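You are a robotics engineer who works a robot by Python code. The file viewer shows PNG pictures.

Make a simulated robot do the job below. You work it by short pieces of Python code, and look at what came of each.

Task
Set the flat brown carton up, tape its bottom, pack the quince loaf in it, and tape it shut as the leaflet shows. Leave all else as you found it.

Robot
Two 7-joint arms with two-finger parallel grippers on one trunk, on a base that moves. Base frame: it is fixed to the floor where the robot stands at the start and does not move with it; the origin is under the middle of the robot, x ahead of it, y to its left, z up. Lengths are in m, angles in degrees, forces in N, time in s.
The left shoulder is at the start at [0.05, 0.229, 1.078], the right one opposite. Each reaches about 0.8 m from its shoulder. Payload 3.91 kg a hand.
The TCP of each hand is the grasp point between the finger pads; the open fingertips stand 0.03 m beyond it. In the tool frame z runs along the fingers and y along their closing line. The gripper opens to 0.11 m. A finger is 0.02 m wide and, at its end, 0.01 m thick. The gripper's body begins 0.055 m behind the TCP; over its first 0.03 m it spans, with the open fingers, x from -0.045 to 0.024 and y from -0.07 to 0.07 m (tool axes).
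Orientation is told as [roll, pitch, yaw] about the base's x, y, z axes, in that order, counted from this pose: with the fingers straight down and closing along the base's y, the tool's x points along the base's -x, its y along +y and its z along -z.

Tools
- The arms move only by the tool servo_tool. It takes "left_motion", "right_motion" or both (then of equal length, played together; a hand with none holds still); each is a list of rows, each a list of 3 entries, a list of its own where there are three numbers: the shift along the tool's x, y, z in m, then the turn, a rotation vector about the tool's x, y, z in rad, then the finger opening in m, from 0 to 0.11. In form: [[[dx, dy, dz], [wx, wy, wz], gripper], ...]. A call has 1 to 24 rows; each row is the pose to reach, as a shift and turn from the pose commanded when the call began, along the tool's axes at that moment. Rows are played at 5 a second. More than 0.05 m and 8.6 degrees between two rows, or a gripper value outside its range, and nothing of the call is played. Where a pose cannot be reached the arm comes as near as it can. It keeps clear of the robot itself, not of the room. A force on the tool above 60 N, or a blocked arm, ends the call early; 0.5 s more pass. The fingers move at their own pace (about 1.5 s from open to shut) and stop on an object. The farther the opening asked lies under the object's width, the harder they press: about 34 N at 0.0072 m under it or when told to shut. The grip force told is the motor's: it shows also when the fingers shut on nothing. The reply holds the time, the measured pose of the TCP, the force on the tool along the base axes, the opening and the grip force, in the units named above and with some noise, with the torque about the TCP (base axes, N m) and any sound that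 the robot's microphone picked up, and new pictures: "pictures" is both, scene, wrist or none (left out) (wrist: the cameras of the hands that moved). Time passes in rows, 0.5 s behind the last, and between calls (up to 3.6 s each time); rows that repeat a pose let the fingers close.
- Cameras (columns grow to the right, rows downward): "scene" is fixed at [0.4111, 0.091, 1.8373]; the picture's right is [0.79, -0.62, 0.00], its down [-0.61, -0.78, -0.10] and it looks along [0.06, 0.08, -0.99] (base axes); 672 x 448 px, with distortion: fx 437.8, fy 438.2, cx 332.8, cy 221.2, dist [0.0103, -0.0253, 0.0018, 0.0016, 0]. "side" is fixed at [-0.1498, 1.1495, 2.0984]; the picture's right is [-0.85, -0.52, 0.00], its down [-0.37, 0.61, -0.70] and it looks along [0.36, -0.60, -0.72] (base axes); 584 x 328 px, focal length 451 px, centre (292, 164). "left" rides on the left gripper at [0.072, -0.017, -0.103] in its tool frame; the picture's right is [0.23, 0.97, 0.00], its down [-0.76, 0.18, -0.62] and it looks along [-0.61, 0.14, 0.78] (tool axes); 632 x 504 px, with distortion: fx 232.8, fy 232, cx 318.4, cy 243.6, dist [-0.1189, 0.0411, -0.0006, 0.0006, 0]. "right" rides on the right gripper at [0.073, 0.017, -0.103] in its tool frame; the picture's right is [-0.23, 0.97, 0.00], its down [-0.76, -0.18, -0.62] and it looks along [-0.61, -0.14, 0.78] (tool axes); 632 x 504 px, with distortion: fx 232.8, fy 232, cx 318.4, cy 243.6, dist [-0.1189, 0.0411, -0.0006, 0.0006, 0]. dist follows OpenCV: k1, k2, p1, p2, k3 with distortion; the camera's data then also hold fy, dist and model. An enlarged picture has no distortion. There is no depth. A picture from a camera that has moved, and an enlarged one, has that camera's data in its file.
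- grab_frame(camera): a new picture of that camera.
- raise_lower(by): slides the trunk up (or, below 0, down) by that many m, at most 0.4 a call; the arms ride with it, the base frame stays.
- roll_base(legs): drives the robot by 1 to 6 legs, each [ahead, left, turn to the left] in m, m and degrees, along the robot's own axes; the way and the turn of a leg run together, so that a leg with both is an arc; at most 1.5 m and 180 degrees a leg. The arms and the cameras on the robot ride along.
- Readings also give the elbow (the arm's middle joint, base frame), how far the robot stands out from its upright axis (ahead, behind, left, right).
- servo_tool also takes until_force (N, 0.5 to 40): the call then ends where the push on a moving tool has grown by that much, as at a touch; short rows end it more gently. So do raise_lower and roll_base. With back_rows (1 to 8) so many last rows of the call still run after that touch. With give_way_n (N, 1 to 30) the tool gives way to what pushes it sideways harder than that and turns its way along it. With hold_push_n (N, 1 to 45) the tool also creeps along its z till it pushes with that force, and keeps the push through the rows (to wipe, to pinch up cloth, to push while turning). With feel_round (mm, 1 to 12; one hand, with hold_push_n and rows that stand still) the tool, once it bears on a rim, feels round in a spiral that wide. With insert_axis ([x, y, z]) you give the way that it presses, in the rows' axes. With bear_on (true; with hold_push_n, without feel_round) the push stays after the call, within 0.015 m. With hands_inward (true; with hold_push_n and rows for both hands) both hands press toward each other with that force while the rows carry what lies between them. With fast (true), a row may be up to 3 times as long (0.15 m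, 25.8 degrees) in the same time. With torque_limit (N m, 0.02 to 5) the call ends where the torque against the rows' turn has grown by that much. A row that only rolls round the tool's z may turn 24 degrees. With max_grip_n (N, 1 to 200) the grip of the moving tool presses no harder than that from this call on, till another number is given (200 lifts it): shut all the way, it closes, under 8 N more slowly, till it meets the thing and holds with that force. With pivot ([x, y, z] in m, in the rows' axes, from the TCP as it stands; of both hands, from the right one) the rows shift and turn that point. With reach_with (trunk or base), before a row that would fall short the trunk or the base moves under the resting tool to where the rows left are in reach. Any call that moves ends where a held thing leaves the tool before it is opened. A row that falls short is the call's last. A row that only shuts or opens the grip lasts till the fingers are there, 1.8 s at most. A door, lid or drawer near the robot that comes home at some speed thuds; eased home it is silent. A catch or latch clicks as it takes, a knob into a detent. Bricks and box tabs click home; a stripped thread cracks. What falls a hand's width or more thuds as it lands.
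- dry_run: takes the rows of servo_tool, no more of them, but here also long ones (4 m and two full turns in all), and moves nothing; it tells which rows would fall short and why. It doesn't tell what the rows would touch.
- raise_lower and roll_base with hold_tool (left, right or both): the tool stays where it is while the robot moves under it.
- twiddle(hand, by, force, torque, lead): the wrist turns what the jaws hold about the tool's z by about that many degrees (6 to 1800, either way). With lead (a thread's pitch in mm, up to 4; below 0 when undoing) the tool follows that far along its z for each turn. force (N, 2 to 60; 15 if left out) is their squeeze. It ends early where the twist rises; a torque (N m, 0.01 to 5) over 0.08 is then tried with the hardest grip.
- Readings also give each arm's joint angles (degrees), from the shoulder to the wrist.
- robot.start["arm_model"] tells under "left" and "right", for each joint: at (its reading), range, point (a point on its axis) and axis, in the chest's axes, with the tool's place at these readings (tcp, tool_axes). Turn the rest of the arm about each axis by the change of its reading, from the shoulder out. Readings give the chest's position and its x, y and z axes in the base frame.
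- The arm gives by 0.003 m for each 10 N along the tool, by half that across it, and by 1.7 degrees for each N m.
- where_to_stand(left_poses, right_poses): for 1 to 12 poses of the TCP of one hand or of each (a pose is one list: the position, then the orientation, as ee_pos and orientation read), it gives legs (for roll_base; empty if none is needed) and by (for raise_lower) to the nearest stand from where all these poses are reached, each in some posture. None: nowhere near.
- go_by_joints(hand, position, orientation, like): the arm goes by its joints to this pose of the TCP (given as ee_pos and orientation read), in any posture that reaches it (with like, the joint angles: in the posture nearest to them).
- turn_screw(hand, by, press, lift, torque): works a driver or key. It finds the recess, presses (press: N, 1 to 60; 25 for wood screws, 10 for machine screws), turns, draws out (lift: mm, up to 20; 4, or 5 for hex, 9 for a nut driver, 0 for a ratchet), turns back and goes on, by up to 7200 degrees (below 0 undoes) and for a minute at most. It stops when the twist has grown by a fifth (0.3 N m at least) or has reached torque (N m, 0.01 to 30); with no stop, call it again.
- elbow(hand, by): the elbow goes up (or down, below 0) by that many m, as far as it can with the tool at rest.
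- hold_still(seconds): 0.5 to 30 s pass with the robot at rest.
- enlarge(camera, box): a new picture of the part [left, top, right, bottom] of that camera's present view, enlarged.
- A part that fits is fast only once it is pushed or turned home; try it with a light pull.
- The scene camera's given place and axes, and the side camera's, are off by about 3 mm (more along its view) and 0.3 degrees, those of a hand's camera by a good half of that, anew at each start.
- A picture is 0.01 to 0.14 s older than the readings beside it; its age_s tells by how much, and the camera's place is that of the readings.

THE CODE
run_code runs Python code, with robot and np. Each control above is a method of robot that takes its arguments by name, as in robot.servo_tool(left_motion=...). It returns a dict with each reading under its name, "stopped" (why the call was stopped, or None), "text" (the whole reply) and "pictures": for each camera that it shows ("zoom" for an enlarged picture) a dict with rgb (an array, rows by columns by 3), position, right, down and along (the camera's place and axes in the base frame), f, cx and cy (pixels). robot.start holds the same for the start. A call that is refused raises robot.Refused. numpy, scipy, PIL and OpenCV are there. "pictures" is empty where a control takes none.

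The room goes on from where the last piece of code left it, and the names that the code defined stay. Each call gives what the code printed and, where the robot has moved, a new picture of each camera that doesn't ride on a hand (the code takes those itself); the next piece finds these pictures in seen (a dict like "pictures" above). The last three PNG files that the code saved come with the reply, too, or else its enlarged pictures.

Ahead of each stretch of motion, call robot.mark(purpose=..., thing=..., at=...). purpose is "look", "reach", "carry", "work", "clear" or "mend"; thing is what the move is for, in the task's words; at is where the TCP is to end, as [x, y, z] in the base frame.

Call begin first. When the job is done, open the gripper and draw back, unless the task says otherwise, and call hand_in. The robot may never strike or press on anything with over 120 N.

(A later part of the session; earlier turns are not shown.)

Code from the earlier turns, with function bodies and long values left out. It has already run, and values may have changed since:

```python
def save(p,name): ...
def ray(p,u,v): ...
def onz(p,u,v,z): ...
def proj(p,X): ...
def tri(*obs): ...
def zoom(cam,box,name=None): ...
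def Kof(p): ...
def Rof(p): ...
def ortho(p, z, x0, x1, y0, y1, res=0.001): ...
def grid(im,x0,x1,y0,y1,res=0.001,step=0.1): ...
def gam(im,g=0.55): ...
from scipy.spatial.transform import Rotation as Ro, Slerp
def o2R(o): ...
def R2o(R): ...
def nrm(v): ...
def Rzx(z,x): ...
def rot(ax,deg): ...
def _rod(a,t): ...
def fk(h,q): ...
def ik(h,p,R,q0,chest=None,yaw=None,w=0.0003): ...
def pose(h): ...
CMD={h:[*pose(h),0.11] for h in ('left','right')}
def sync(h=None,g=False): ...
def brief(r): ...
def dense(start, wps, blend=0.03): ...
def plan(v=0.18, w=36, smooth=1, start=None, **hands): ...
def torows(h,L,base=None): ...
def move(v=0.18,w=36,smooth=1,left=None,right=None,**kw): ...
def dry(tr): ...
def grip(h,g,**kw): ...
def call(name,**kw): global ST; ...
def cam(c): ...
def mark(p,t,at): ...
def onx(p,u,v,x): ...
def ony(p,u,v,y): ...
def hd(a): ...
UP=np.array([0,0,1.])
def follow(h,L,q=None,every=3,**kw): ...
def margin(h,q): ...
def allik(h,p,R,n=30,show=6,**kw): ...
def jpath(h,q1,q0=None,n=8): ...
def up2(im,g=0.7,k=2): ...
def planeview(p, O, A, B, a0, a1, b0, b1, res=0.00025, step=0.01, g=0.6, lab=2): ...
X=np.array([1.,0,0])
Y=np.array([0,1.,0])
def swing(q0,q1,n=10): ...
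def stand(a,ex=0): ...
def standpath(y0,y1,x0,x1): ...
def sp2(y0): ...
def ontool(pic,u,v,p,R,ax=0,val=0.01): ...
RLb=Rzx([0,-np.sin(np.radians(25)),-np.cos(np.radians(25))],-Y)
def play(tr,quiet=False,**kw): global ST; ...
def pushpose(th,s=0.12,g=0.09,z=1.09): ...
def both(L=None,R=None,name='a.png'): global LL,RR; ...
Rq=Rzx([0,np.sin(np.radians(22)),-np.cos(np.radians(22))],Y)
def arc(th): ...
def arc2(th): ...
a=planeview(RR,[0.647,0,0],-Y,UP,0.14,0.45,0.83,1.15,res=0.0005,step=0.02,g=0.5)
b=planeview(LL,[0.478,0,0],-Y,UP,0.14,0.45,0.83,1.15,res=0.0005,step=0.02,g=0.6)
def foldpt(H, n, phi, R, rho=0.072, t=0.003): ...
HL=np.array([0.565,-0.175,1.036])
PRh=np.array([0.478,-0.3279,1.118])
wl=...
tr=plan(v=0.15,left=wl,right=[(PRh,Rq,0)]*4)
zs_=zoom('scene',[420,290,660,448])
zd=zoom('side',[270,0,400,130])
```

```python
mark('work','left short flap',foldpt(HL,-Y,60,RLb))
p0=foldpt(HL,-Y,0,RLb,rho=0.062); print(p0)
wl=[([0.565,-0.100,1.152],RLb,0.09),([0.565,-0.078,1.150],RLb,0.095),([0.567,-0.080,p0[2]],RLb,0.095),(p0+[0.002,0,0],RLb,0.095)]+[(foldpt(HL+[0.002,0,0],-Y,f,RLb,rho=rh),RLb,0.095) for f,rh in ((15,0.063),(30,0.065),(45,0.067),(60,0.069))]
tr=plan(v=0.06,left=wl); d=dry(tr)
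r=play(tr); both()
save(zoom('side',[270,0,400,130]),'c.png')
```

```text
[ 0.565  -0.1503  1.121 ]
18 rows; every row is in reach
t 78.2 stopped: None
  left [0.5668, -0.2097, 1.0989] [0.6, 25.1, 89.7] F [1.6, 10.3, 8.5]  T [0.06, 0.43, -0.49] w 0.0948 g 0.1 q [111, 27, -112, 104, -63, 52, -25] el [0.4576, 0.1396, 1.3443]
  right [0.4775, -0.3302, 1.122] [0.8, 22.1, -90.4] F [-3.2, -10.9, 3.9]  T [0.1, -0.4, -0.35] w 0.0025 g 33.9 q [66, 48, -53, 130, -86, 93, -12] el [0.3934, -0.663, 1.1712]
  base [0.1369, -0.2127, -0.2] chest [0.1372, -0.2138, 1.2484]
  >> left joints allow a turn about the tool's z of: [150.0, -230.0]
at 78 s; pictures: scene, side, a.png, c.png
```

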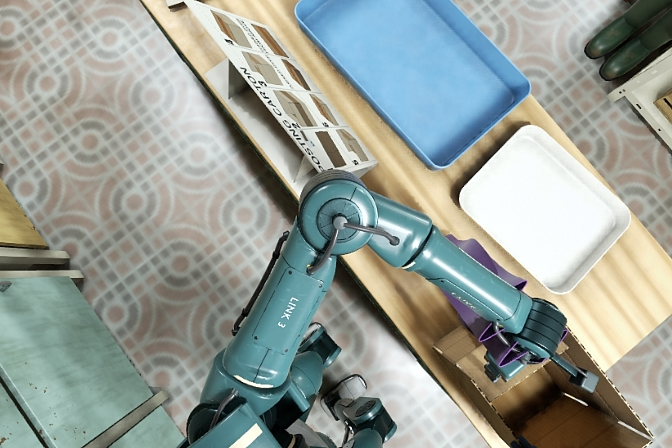

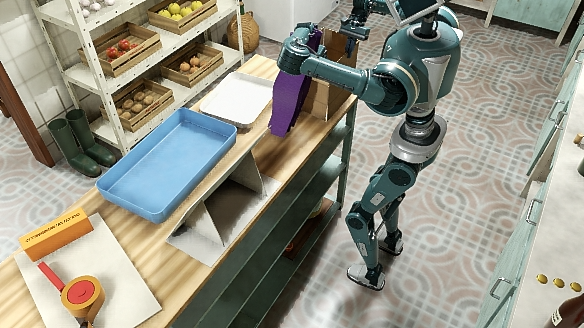

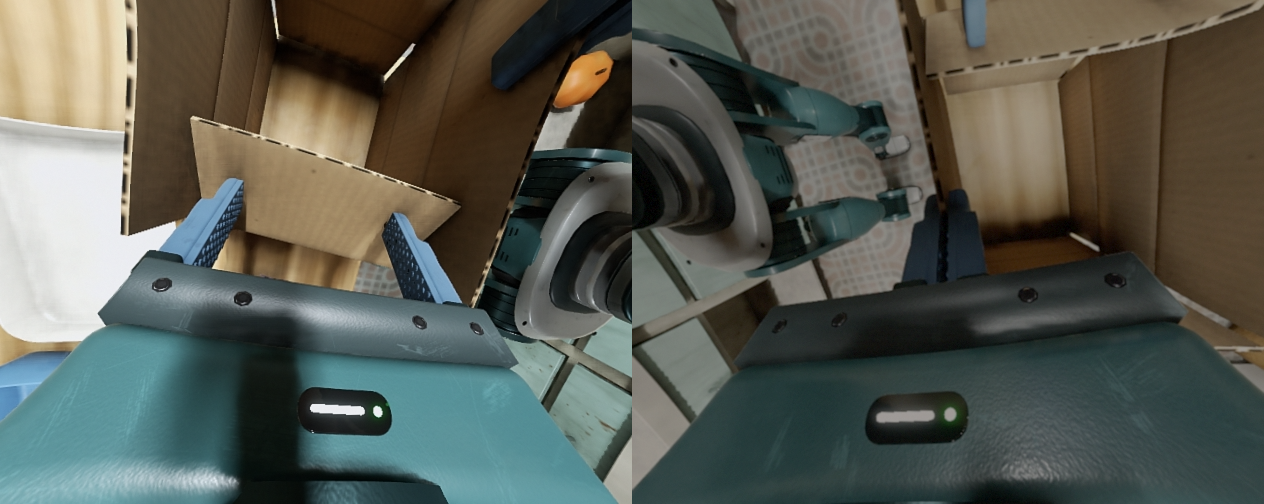

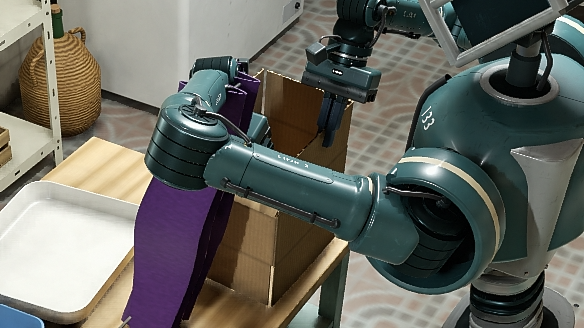

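```python
c,e=tri((LL,460,204),(RR,294,76)); print(c,e)
print(onz(LL,191,117,c[2]))
save(np.hstack([planeview(LL,[0,0,c[2]],-Y,X,0.14,0.36,0.44,0.70,res=0.0004,step=0.02,g=0.8),planeview(LL,[0,0,0.85],-Y,X,0.14,0.45,0.44,0.70,res=0.0004,step=0.02,g=0.8)]),'a.png')
save(np.hstack([gam(zoom('left',[360,150,520,280])['rgb'],0.7),gam(zoom('right',[250,0,400,120])['rgb'],0.6)]),'b.png')
save(planeview(RR,[0,0,0.85],-Y,X,0.1,0.45,0.42,0.72,res=0.0005,step=0.02,g=0.6),'c.png')
r=call('hold_still',seconds=1)
```

```text
[ 0.4795 -0.2416  1.0885] [0.001, 0.001]
[ 0.6452 -0.2569  1.0885]
t 79.2 stopped: None
  left [0.5667, -0.2098, 1.0987] [0.4, 25.0, 89.8] F [2.1, 9.9, 7.4] [2.14, 10.05, 8.29] T [0.03, 0.39, -0.44] w 0.0949 g 0.0 q [111, 27, -112, 104, -63, 52, -25] el [0.4576, 0.1396, 1.3443]
  right [0.4775, -0.3301, 1.122] [0.8, 22.1, -90.4] F [-4.3, -10.3, 4.5] [-3.14, -10.81, 4.04] T [0.15, -0.39, -0.36] w 0.0025 g 33.8 q [66, 48, -53, 130, -86, 93, -12] el [0.3934, -0.663, 1.1712]
  base [0.1369, -0.2127, -0.2] chest [0.1372, -0.2138, 1.2483]
at 79 s; pictures: scene, side, a.png, b.png, c.png
```

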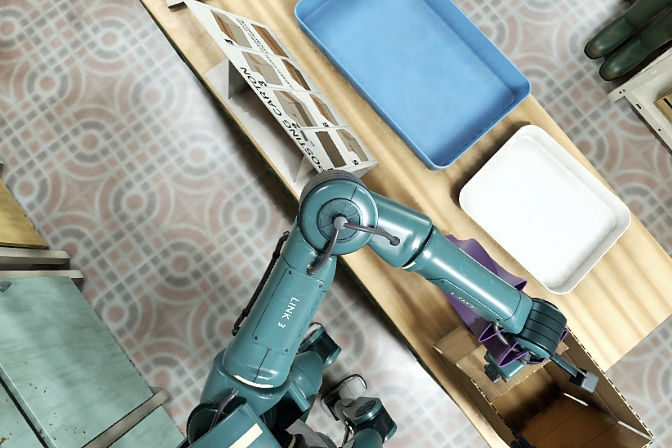

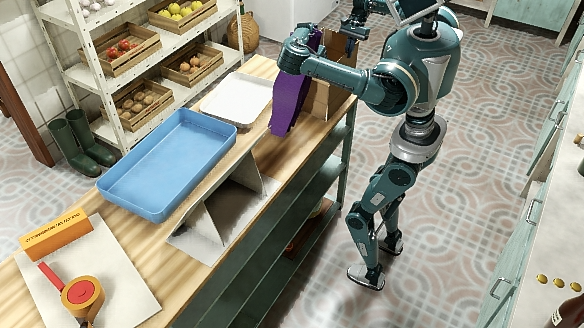

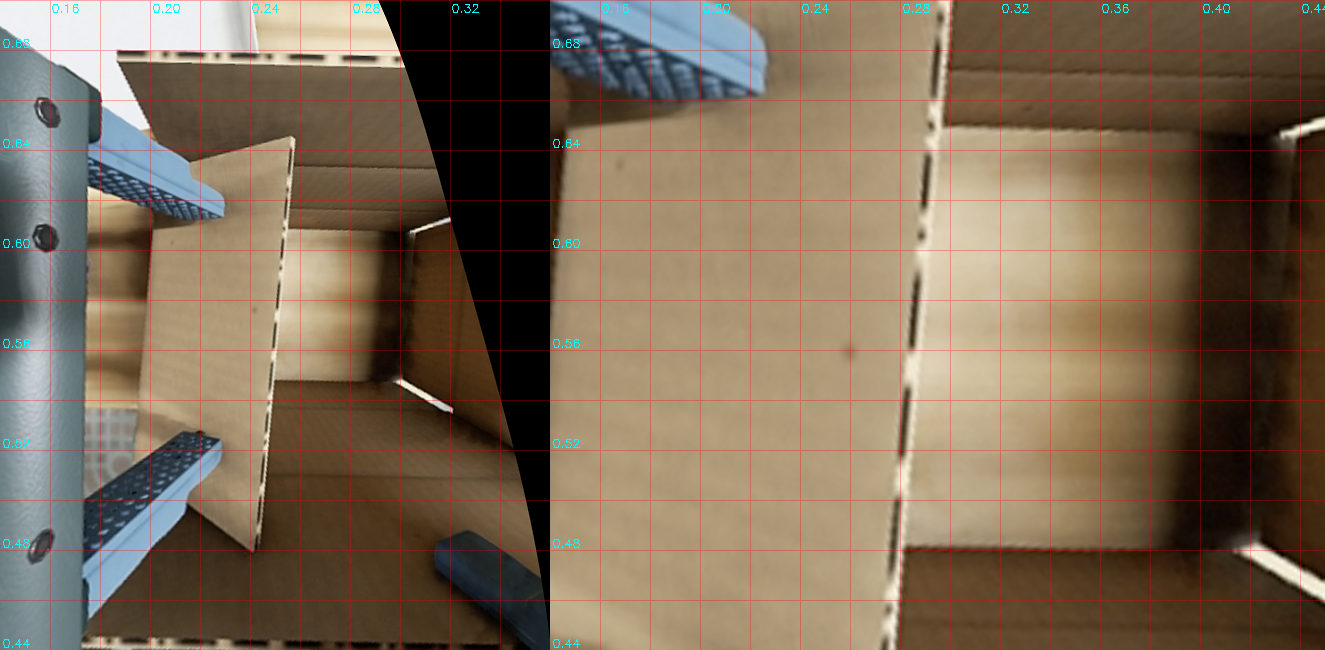

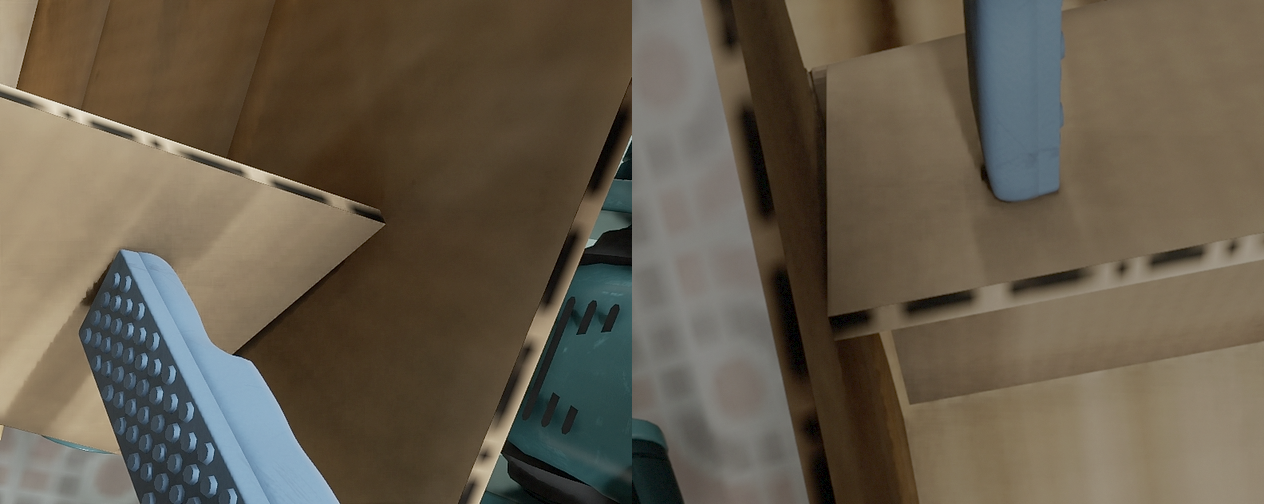

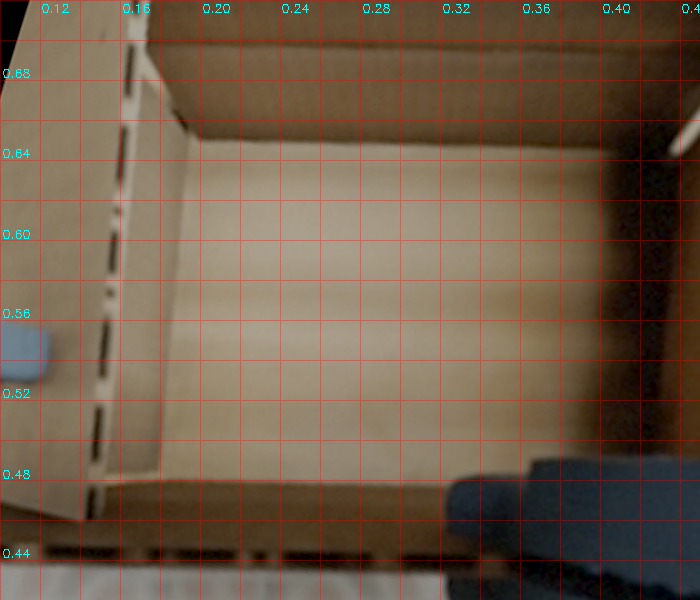

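```python
RLf=rot(Y,3)@RLb
HLf=np.array([0.569,-0.174,1.0395])
r=move(v=0.03,left=[(foldpt(HLf,-Y,56,RLb,rho=0.067),RLf,0.095,0.4),(foldpt(HLf,-Y,66,RLb,rho=0.067),RLf,0.095),(foldpt(HLf,-Y,78,RLb,rho=0.067),RLf,0.095),(None,None,None,0.4)]); both()
```

```text
t 81.0 stopped: None
  left [0.5679, -0.2177, 1.0901] [2.8, 25.3, 91.5] F [-0.8, 3.5, 8.7] [-1.09, 2.89, 9.28] T [-0.16, -0.2, 0.13] w 0.0949 g 0.0 q [109, 26, -112, 102, -62, 51, -24] el [0.4638, 0.134, 1.3362]
  right [0.4764, -0.3283, 1.1199] [0.6, 21.9, -90.5] F [-0.8, -3.1, 4.3] [-0.11, -3.69, 4.01] T [0.02, -0.25, -0.32] w 0.0025 g 33.9 q [66, 48, -53, 130, -86, 93, -11] el [0.3965, -0.6593, 1.1714]
  base [0.1369, -0.2127, -0.2] chest [0.137, -0.2137, 1.2484]
  >> left joints allow a turn about the tool's z of: [150.0, -230.0]
at 81 s; pictures: scene, side, a.png
```

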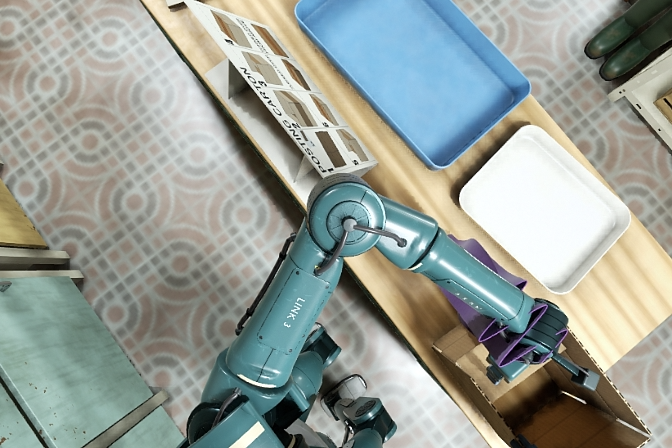

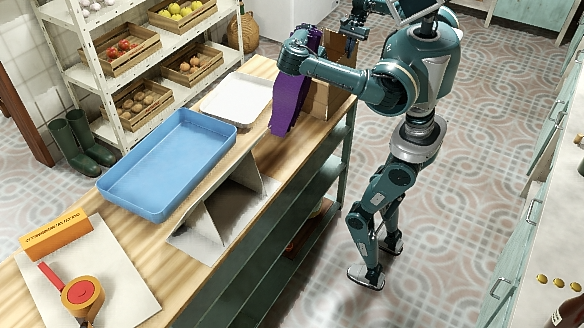

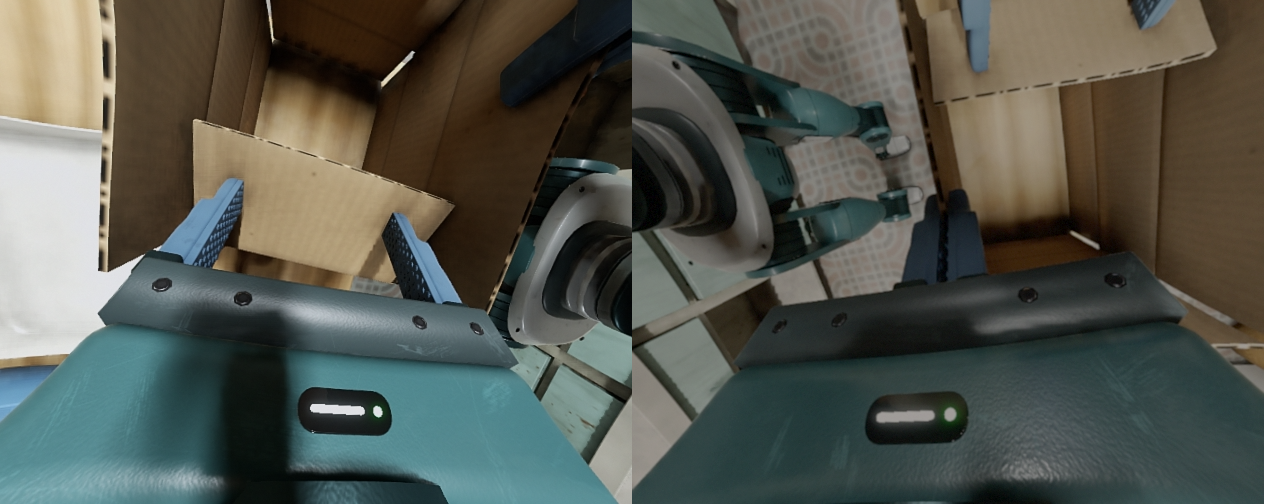

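```python
HLf=np.array([0.569,-0.170,1.0385]); PRh=np.array([0.478,-0.3279,1.1195])
r=move(v=0.025,left=[(foldpt(HLf,-Y,f,RLb,rho=0.067),RLf,0.095) for f in (79,90,102)]+[(None,None,None,0.6)],right=[(PRh,Rq,0)]*4); both()
save(planeview(RR,[0,0,0.85],-Y,X,0.1,0.45,0.42,0.72,res=0.0005,step=0.02,g=0.6),'c.png')
```

```text
t 83.1 stopped: None
  left [0.5677, -0.215, 1.0655] [2.5, 25.3, 91.0] F [0.6, -0.3, 4.7] [0.08, -1.7, 5.53] T [-0.02, -0.26, -0.01] w 0.095 g 0.1 q [107, 26, -113, 102, -64, 49, -25] el [0.4646, 0.1289, 1.3261]
  right [0.4766, -0.3296, 1.1196] [0.2, 21.9, -90.3] F [0.5, -2.5, 2.7] [0.93, -2.06, 2.66] T [0.0, -0.06, -0.23] w 0.0025 g 33.8 q [67, 47, -53, 130, -86, 93, -11] el [0.3947, -0.6598, 1.1721]
  base [0.1369, -0.2127, -0.2] chest [0.1376, -0.214, 1.2483]
  >> left joints allow a turn about the tool's z of: [150.0, -230.0]
  >> right joints allow a turn about the tool's z of: [180.0, -160.0]
at 83 s; pictures: scene, side, a.png, c.png
```

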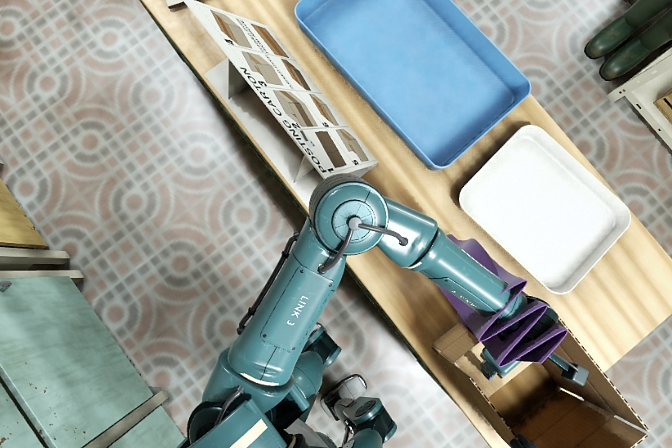

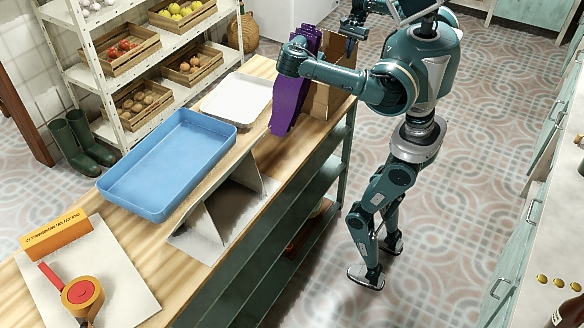

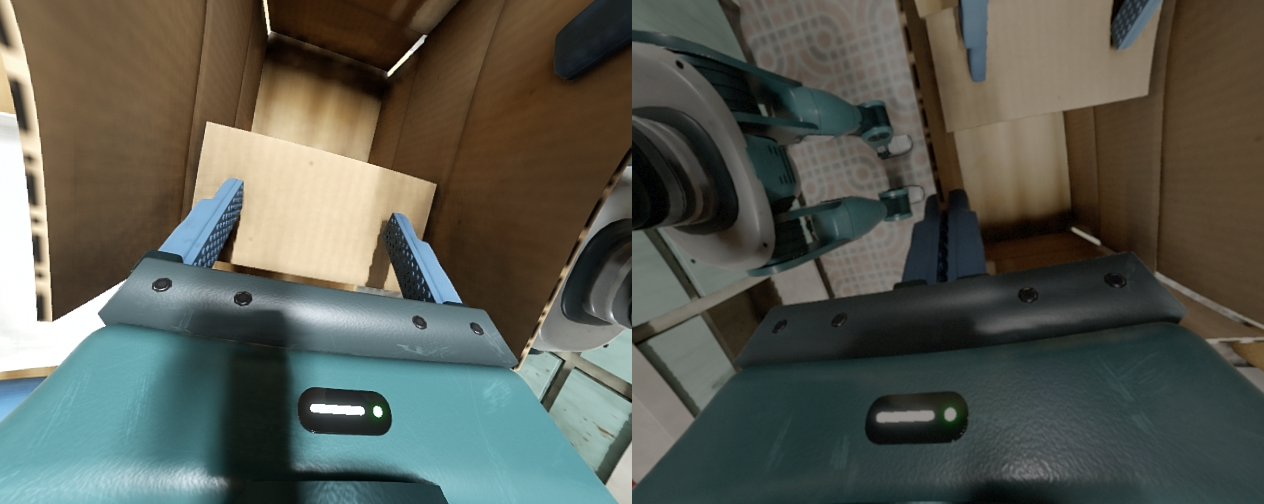

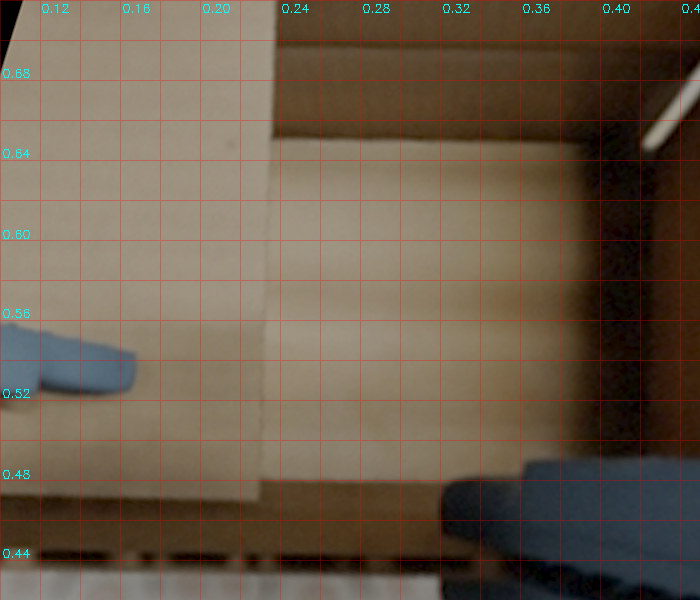

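```python
HLf=np.array([0.568,-0.171,1.038])
r=move(v=0.025,left=[(foldpt(HLf,-Y,f,RLb,rho=0.068),RLf,0.095) for f in (113,124,135)]+[(None,None,None,0.4)],until_force=12); both(name='b.png')
mark('clear','left short flap',[0.568,-0.205,1.13])
r=move(v=0.08,left=[([0.568,-0.213,1.06],RLf,0.095),([0.568,-0.213,1.135],RLb,0.095)]); both()
```

```text
t 85.1 stopped: None
  left [0.5663, -0.207, 1.0405] [2.6, 25.6, 90.9] F [-0.2, -2.7, 5.9] [0.0, -4.01, 7.22] T [-0.14, -0.2, -0.11] w 0.0951 g 0.0 q [105, 26, -116, 103, -66, 46, -26] el [0.4659, 0.1345, 1.3141]
  right [0.4757, -0.3267, 1.1196] [0.0, 22.0, -89.7] F [-0.4, 3.4, 0.7] [-0.28, 2.64, 0.68] T [0.02, -0.06, 0.19] w 0.0029 g 33.8 q [67, 47, -53, 129, -85, 93, -12] el [0.3953, -0.6606, 1.1693]
  base [0.1369, -0.2126, -0.2] chest [0.1386, -0.2129, 1.2479]
  >> left joints allow a turn about the tool's z of: [150.0, -230.0]
t 87.2 stopped: None
  left [0.5666, -0.2135, 1.1343] [0.3, 25.0, 90.2] F [0.7, -0.4, -0.3]  T [0.05, 0.01, 0.03] w 0.0951 g 0.0 q [115, 27, -110, 103, -59, 55, -24] el [0.4495, 0.1393, 1.3629]
  right [0.4771, -0.3275, 1.1211] [0.0, 22.0, -90.0] F [0.0, -0.7, 0.4]  T [0.01, -0.03, -0.02] w 0.0029 g 34.0 q [67, 47, -53, 130, -85, 93, -12] el [0.3967, -0.6596, 1.1708]
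  base [0.1369, -0.2127, -0.2] chest [0.1382, -0.2134, 1.248]
  >> left joints allow a turn about the tool's z of: [150.0, -230.0]
at 87 s; pictures: scene, side, b.png, a.png
```

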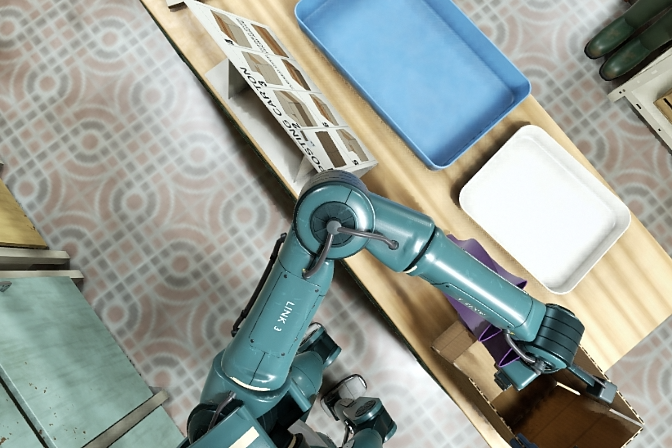

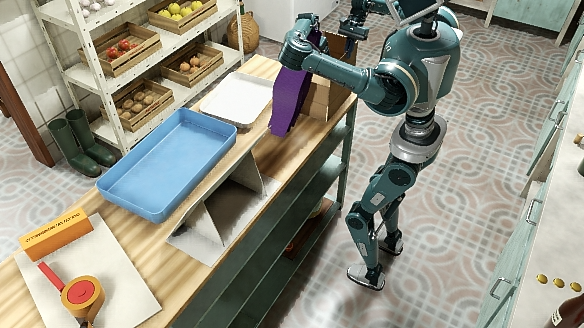

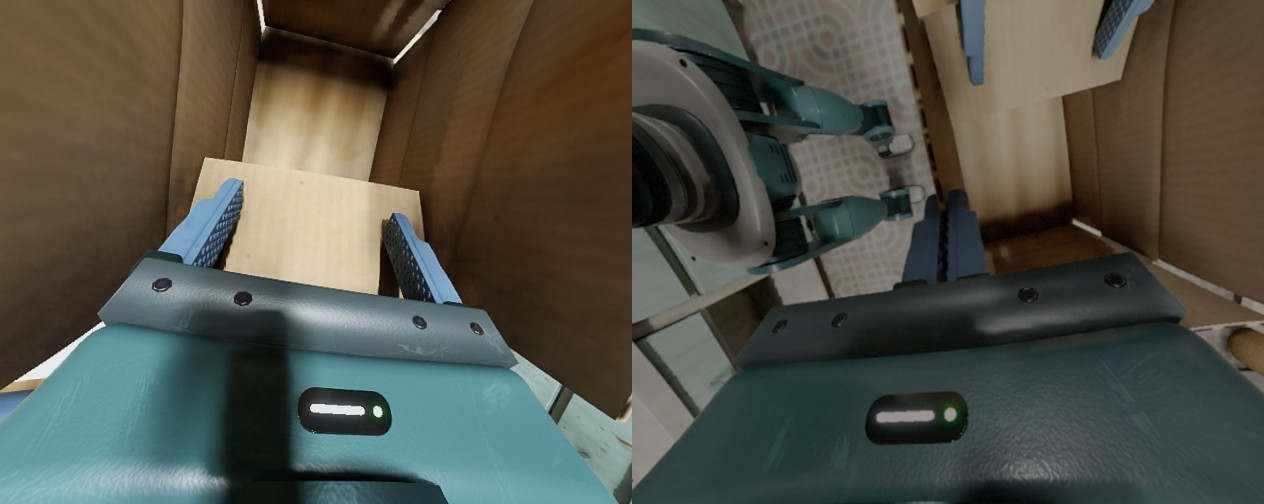

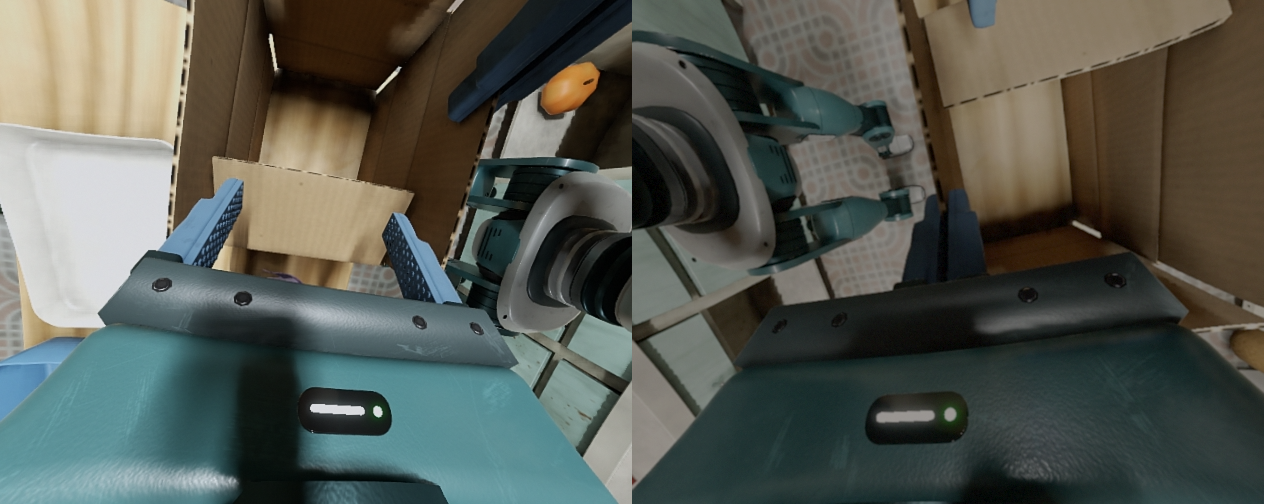

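```python
print(tri((LL,414,193),(RR,313,107)),tri((LL,212,157),(RR,600,14)))
save(np.hstack([planeview(RR,[0,0,0.85],-Y,X,0.14,0.45,0.44,0.70,res=0.0005,step=0.02,g=0.6),planeview(LL,[0,0,0.85],-Y,X,0.14,0.45,0.44,0.70,res=0.0005,step=0.02,g=0.8)]),'c.png')
```

```text
(array([ 0.4861, -0.2513,  1.0698]), [0.0007, 0.0007]) (array([ 0.6496, -0.2453,  1.0734]), [0.0015, 0.0015])
at 87 s; pictures: c.png
```

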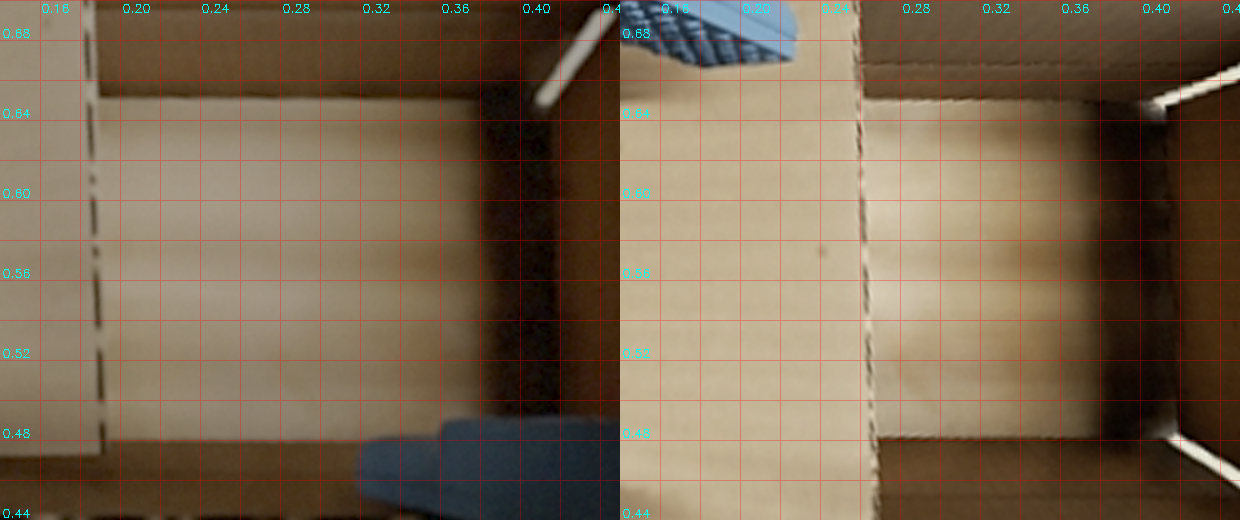

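```python
print(onz(LL,180,130,1.1235),onz(LL,171,250,1.1235))
xf=0.5*(onz(LL,180,130,1.1235)[0]+onz(LL,171,250,1.1235)[0])
PLh=np.array([xf,-0.268,1.119])
mark('reach','far long flap',PLh)
r=move(v=0.12,left=[([0.585,-0.225,1.172],RLb,0.07,0.4),([xf,-0.245,1.172],RLb,0.022,0.7),(PLh,RLb,0.02,0.6),(PLh,RLb,0.0,0.2),(PLh,RLb,0,0.3)],quiet=True); print(r['left_width'],r['left_ft_force'])
Rq25=Rzx([0,np.sin(np.radians(25)),-np.cos(np.radians(25))],Y); Rqf=rot(Y,-3)@Rq25
HR=np.array([0.563,-0.410,1.038]); p0=foldpt(HR,Y,0,Rq25,rho=0.070)
if 0.002<r['left_width']<0.004:
    mark('reach','right short flap',p0)
    tr=plan(v=0.14,right=[(PRh,Rq,0.018,0.4),([0.48,-0.35,1.172],Rq,0.03),([0.55,-0.45,1.172],Rqf,0.09,0.9),(p0+[0,-0.022,0.02],Rqf,0.095),(p0+[0,-0.016,0],Rqf,0.095)]); d=dry(tr)
    r=play(tr); both()
```

```text
[ 0.6499 -0.2524  1.1235] [ 0.6493 -0.1853  1.1235]
0.0027 [0.5, 5.0, 13.2]
12 rows; every row is in reach
t 93.6 stopped: None
  left [0.6502, -0.2667, 1.1251] [-0.5, 24.9, 89.9] F [-0.6, 5.1, 13.0]  T [0.12, 0.01, -0.02] w 0.0027 g 34.0 q [107, 12, -106, 76, -58, 61, -34] el [0.4867, 0.0628, 1.332]
  right [0.5634, -0.4506, 1.1311] [3.4, 24.6, -88.5] F [0.1, -0.1, 0.1]  T [0.01, -0.01, -0.02] w 0.0939 g 0.1 q [62, 60, -44, 110, -80, 94, -43] el [0.3405, -0.704, 1.184]
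  base [0.1369, -0.2126, -0.2] chest [0.1376, -0.2128, 1.2489]
  >> right joints allow a turn about the tool's z of: [210.0, -130.0]
at 94 s; pictures: scene, side, a.png
```

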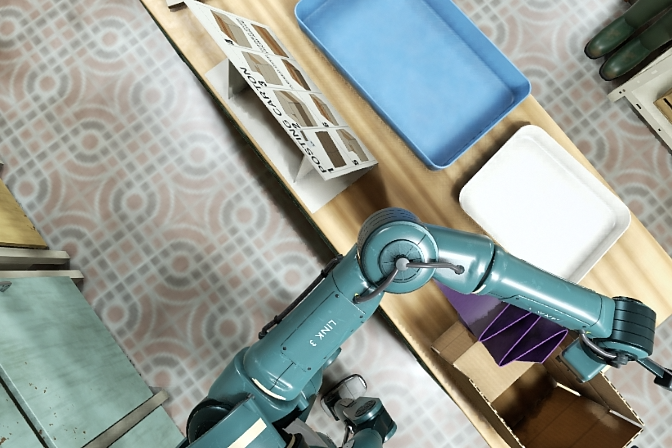

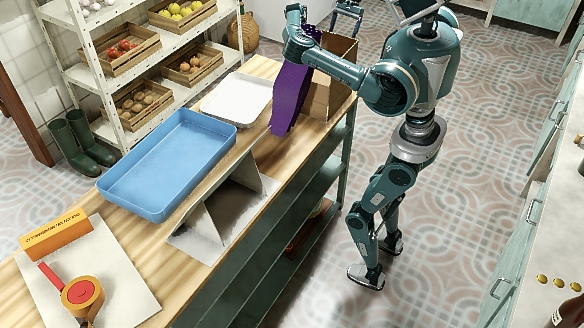

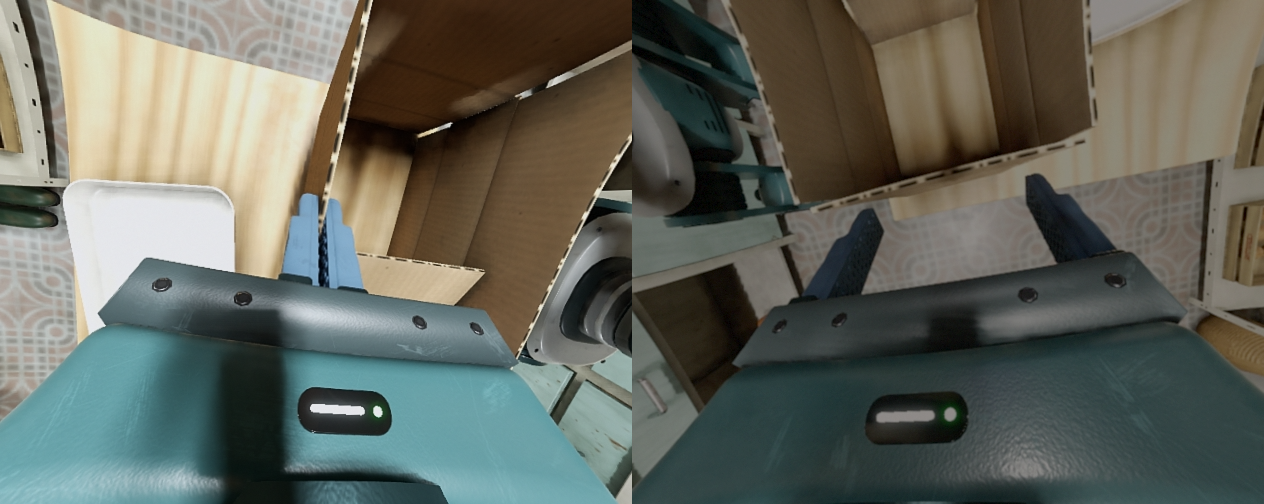

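```python
print(onz(RR,180,208,1.12),onz(RR,452,141,1.12))
PLh=np.array([0.650,-0.2665,1.1245])
HR=np.array([0.563,-0.409,1.038])
mark('work','right short flap',foldpt(HR,Y,138,Rq25,rho=0.068))
wr=[(foldpt(HR,Y,f,Rq25,rho=0.070-0.002*min(f,60)/60),Rqf,0.095) for f in (0,15,30,45,60,75,90,102)]+[(None,None,None,0.4)]
r=move(v=0.045,left=[(PLh,RLb,0)]*len(wr),right=wr); both()
```

```text
[ 0.4786 -0.4197  1.12  ] [ 0.643  -0.4158  1.12  ]
t 97.1 stopped: None
  left [0.6499, -0.2667, 1.1252] [-0.1, 24.9, 89.8] F [-0.7, 1.1, 4.0] [0.09, 1.55, 5.04] T [0.03, -0.04, -0.04] w 0.0027 g 33.9 q [108, 12, -107, 76, -56, 60, -35] el [0.4861, 0.0611, 1.3345]
  right [0.5624, -0.3622, 1.0655] [3.2, 25.0, -88.8] F [0.1, 0.7, 4.3] [0.2, 0.75, 3.87] T [0.07, 0.2, -0.07] w 0.0934 g 0.1 q [59, 50, -54, 114, -92, 86, -34] el [0.3771, -0.6673, 1.1487]
  base [0.1369, -0.2126, -0.2] chest [0.1392, -0.2122, 1.2472]
  >> left joints allow a turn about the tool's z of: [140.0, -230.0]
  >> right joints allow a turn about the tool's z of: [200.0, -130.0]
at 97 s; pictures: scene, side, a.png
```

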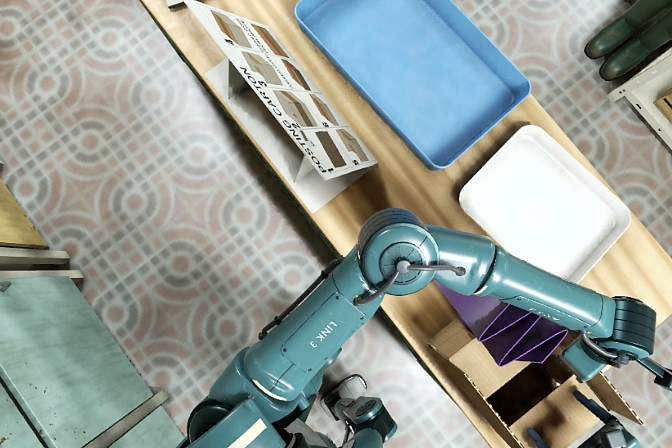

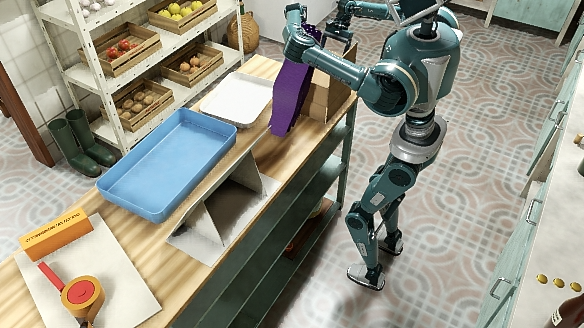

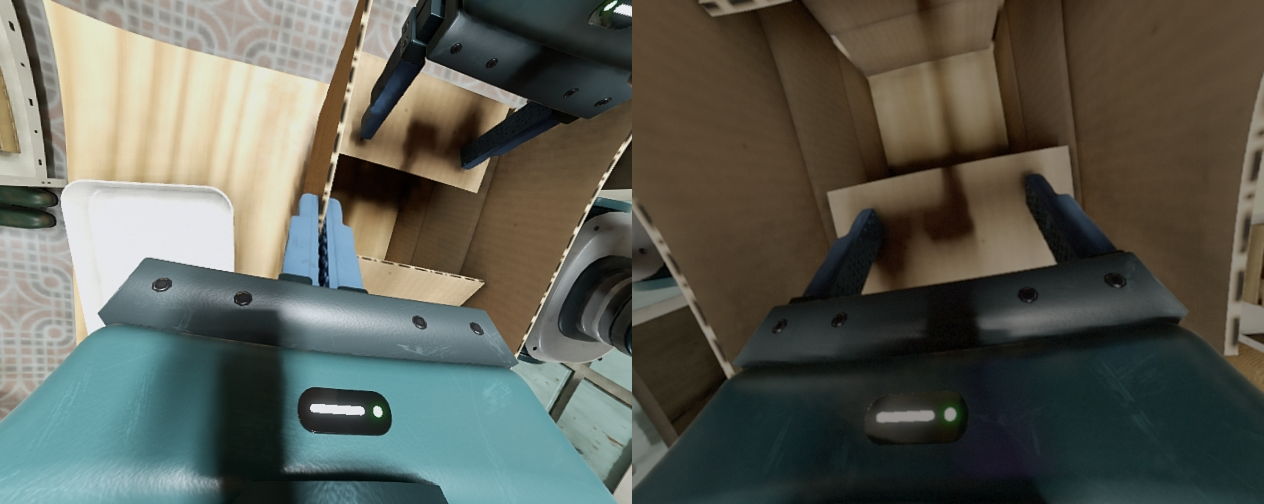

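```python
wr=[(foldpt(HR,Y,f,Rq25,rho=0.069),Rqf,0.095) for f in (114,126,140)]
r=move(v=0.035,right=wr,until_force=12)
if not r['stopped']:
    mark('reach','near long flap',[0.455,-0.37,1.14])
    tr=plan(v=0.14,right=[([0.563,-0.366,1.07],Rqf,0.095),([0.555,-0.37,1.17],Rq25,0.04,0.8),([0.45,-0.37,1.172],Rq25,0.0,0.8),([0.449,-0.37,1.142],Rq25,0.0)]); d=dry(tr)
    if 'every row' in d['text']: r=play(tr)
both()
```

```text
t 98.9 stopped: None
  left [0.649, -0.267, 1.1259] [-0.1, 24.9, 89.9] F [0.2, 0.9, 4.0]  T [0.03, 0.01, 0.03] w 0.0027 g 34.2 q [108, 12, -107, 76, -56, 60, -35] el [0.4861, 0.0611, 1.3345]
  right [0.5631, -0.3754, 1.0366] [3.2, 25.0, -88.8] F [0.2, 0.9, 2.9]  T [0.07, 0.13, -0.12] w 0.0935 g 0.0 q [55, 52, -54, 113, -94, 82, -37] el [0.3594, -0.6779, 1.1403]
  base [0.1369, -0.2126, -0.2] chest [0.1393, -0.2123, 1.2472]
  >> right joints allow a turn about the tool's z of: [210.0, -130.0]
12 rows; every row is in reach
t 102.4 stopped: None
  left [0.6493, -0.2671, 1.1259] [-0.2, 25.0, 89.8] F [0.9, 1.4, 4.6]  T [-0.02, -0.01, 0.02] w 0.0027 g 34.2 q [108, 12, -107, 76, -56, 60, -35] el [0.4861, 0.0611, 1.3345]
  right [0.4478, -0.3695, 1.1428] [-0.2, 25.1, -90.1] F [0.1, 1.1, 0.8]  T [-0.01, -0.02, 0.02] w 0.0001 g 26.5 q [64, 59, -44, 135, -76, 92, -16] el [0.3493, -0.6995, 1.1825]
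  base [0.1369, -0.2126, -0.2] chest [0.1395, -0.2125, 1.2472]
  >> right joints allow a turn about the tool's z of: [190.0, -160.0]
at 102 s; pictures: scene, side, a.png
```

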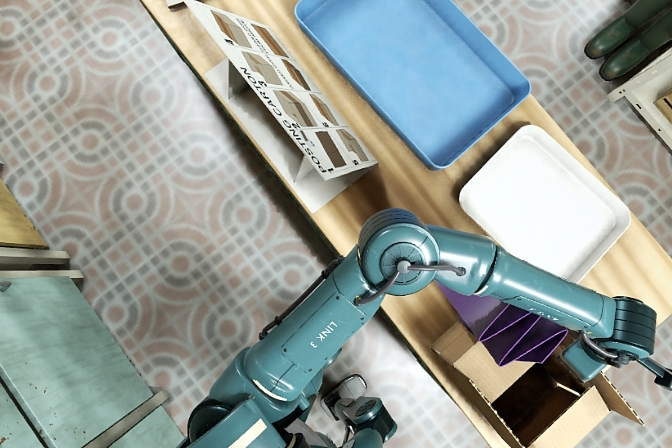

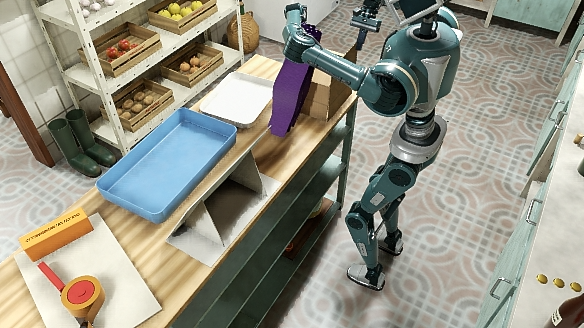

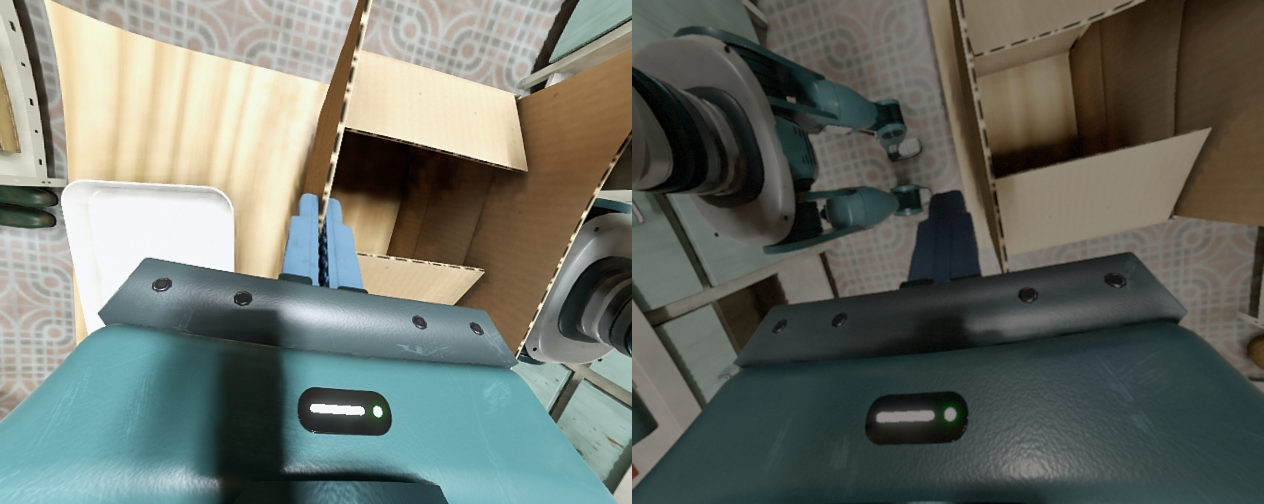

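```python
print(tri((LL,527,170),(RR,366,180)),tri((LL,484,269),(RR,342,57)))
RF=Rzx([np.sin(np.radians(8)),0,-np.cos(np.radians(8))],X)
PS=np.array([0.611,-0.292,1.043])
mark('work','both short flaps, holding them down',PS)
mid=Slerp([0,1],Ro.from_matrix([RLb,RF]))
wl=[(PLh,RLb,0.018,0.4),([0.649,-0.255,1.175],RLb,0.025),([0.613,-0.292,1.17],RF,0.105),([0.611,-0.292,1.10],RF,0.105),(PS,RF,0.105,0.9)]
pr=CMD['right'][0]
wr=[(pr,None,0),(pr,None,0),([0.452,-0.392,1.146],None,0),(None,None,0),(None,None,0)]
tr=plan(v=0.12,w=40,left=wl,right=wr); d=dry(tr)
if 'every row' in d['text']: r=play(tr); both()
```

```text
(array([ 0.4835, -0.3465,  1.0772]), [0.0023, 0.0023]) (array([ 0.4836, -0.2535,  1.0708]), [0.0006, 0.0006])
24 rows; every row is in reach
t 108.4 stopped: None
  left [0.6107, -0.2916, 1.0434] [0.1, 8.0, -179.8] F [-0.6, 1.0, 4.7]  T [0.01, 0.0, -0.02] w 0.106 g 0.8 q [115, -9, -126, 78, -62, 59, 73] el [0.4693, -0.0482, 1.3646]
  right [0.4528, -0.3914, 1.1469] [-0.2, 25.1, -90.1] F [-0.3, 0.5, 0.3]  T [0.01, -0.01, -0.01] w 0.0001 g 26.8 q [62, 63, -42, 134, -73, 92, -20] el [0.3277, -0.7125, 1.1879]
  base [0.1369, -0.2127, -0.2] chest [0.1394, -0.2125, 1.2469]
  >> left joints allow a turn about the tool's z of: [250.0, -110.0]
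  >> right joints allow a turn about the tool's z of: [190.0, -150.0]
at 108 s; pictures: scene, side, a.png
```

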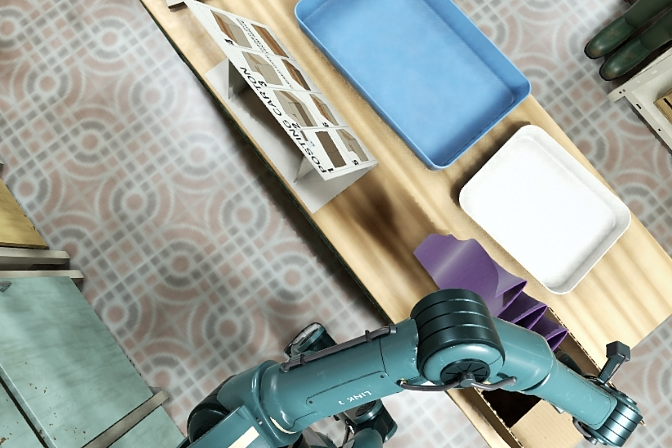

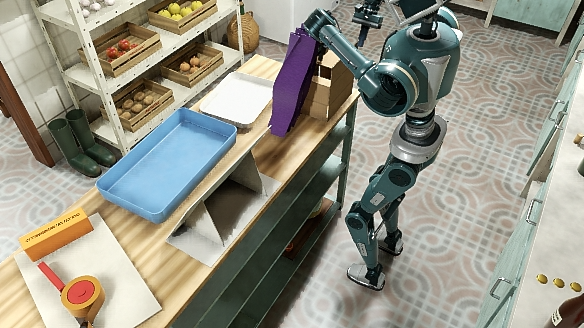

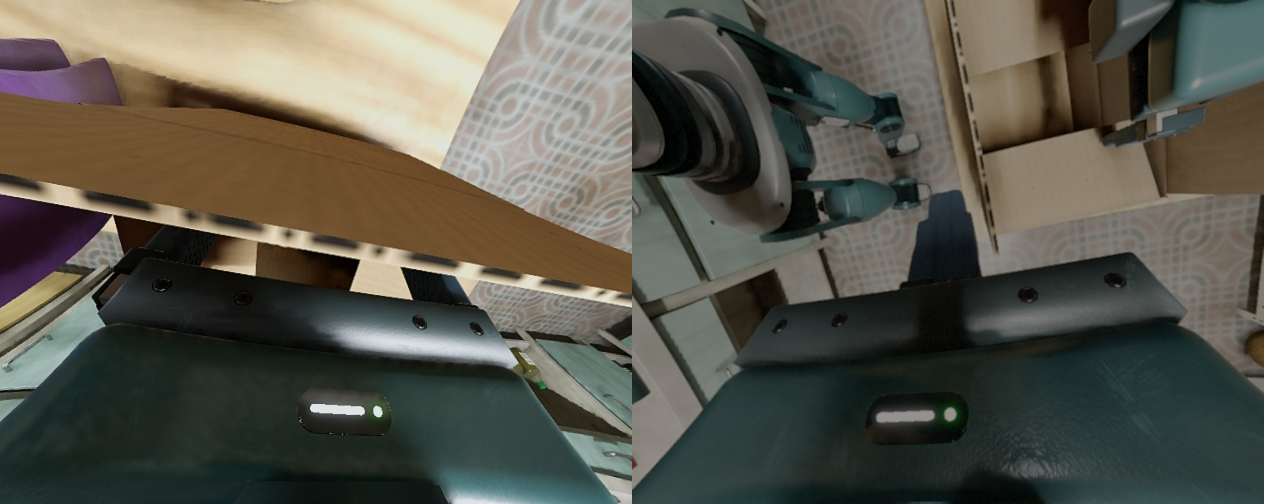

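```python
print(onz(RR,364,250,1.124),onz(RR,322,20,1.124))
def longpt(H,n,phi,rho,off,t=0.003):
    f=np.radians(phi); d=n*np.sin(f)+UP*np.cos(f); o=-n*np.cos(f)+UP*np.sin(f)
    return H+rho*d+t*o-off
HN=np.array([0.481,-0.392,1.041]); offR=np.array([0.008,0,-0.031])
mark('work','near long flap',longpt(HN,X,88,0.066,offR))
wr=[(longpt(HN,X,f,rho,offR),Rq25,0) for f,rho in ((0,0.076),(10,0.073),(22,0.070),(36,0.068),(50,0.067))]
r=move(v=0.04,right=wr,until_force=14); both()
```

```text
[ 0.4744 -0.413   1.124 ] [ 0.4751 -0.2767  1.124 ]
t 112.2 stopped: None
  left [0.6108, -0.2915, 1.0433] [0.1, 8.3, -179.8] F [0.4, -0.3, 4.1]  T [-0.01, -0.04, -0.03] w 0.1054 g 0.2 q [115, -9, -126, 78, -62, 59, 73] el [0.4693, -0.0482, 1.3646]
  right [0.5219, -0.3915, 1.1213] [0.1, 25.2, -90.1] F [-0.3, -0.1, 6.0]  T [0.03, -0.05, 0.01] w 0.0001 g 26.3 q [62, 56, -46, 120, -81, 93, -30] el [0.3564, -0.6933, 1.167]
  base [0.1369, -0.2127, -0.2] chest [0.1391, -0.2125, 1.2469]
  >> right joints allow a turn about the tool's z of: [200.0, -140.0]
at 112 s; pictures: scene, side, a.png
```

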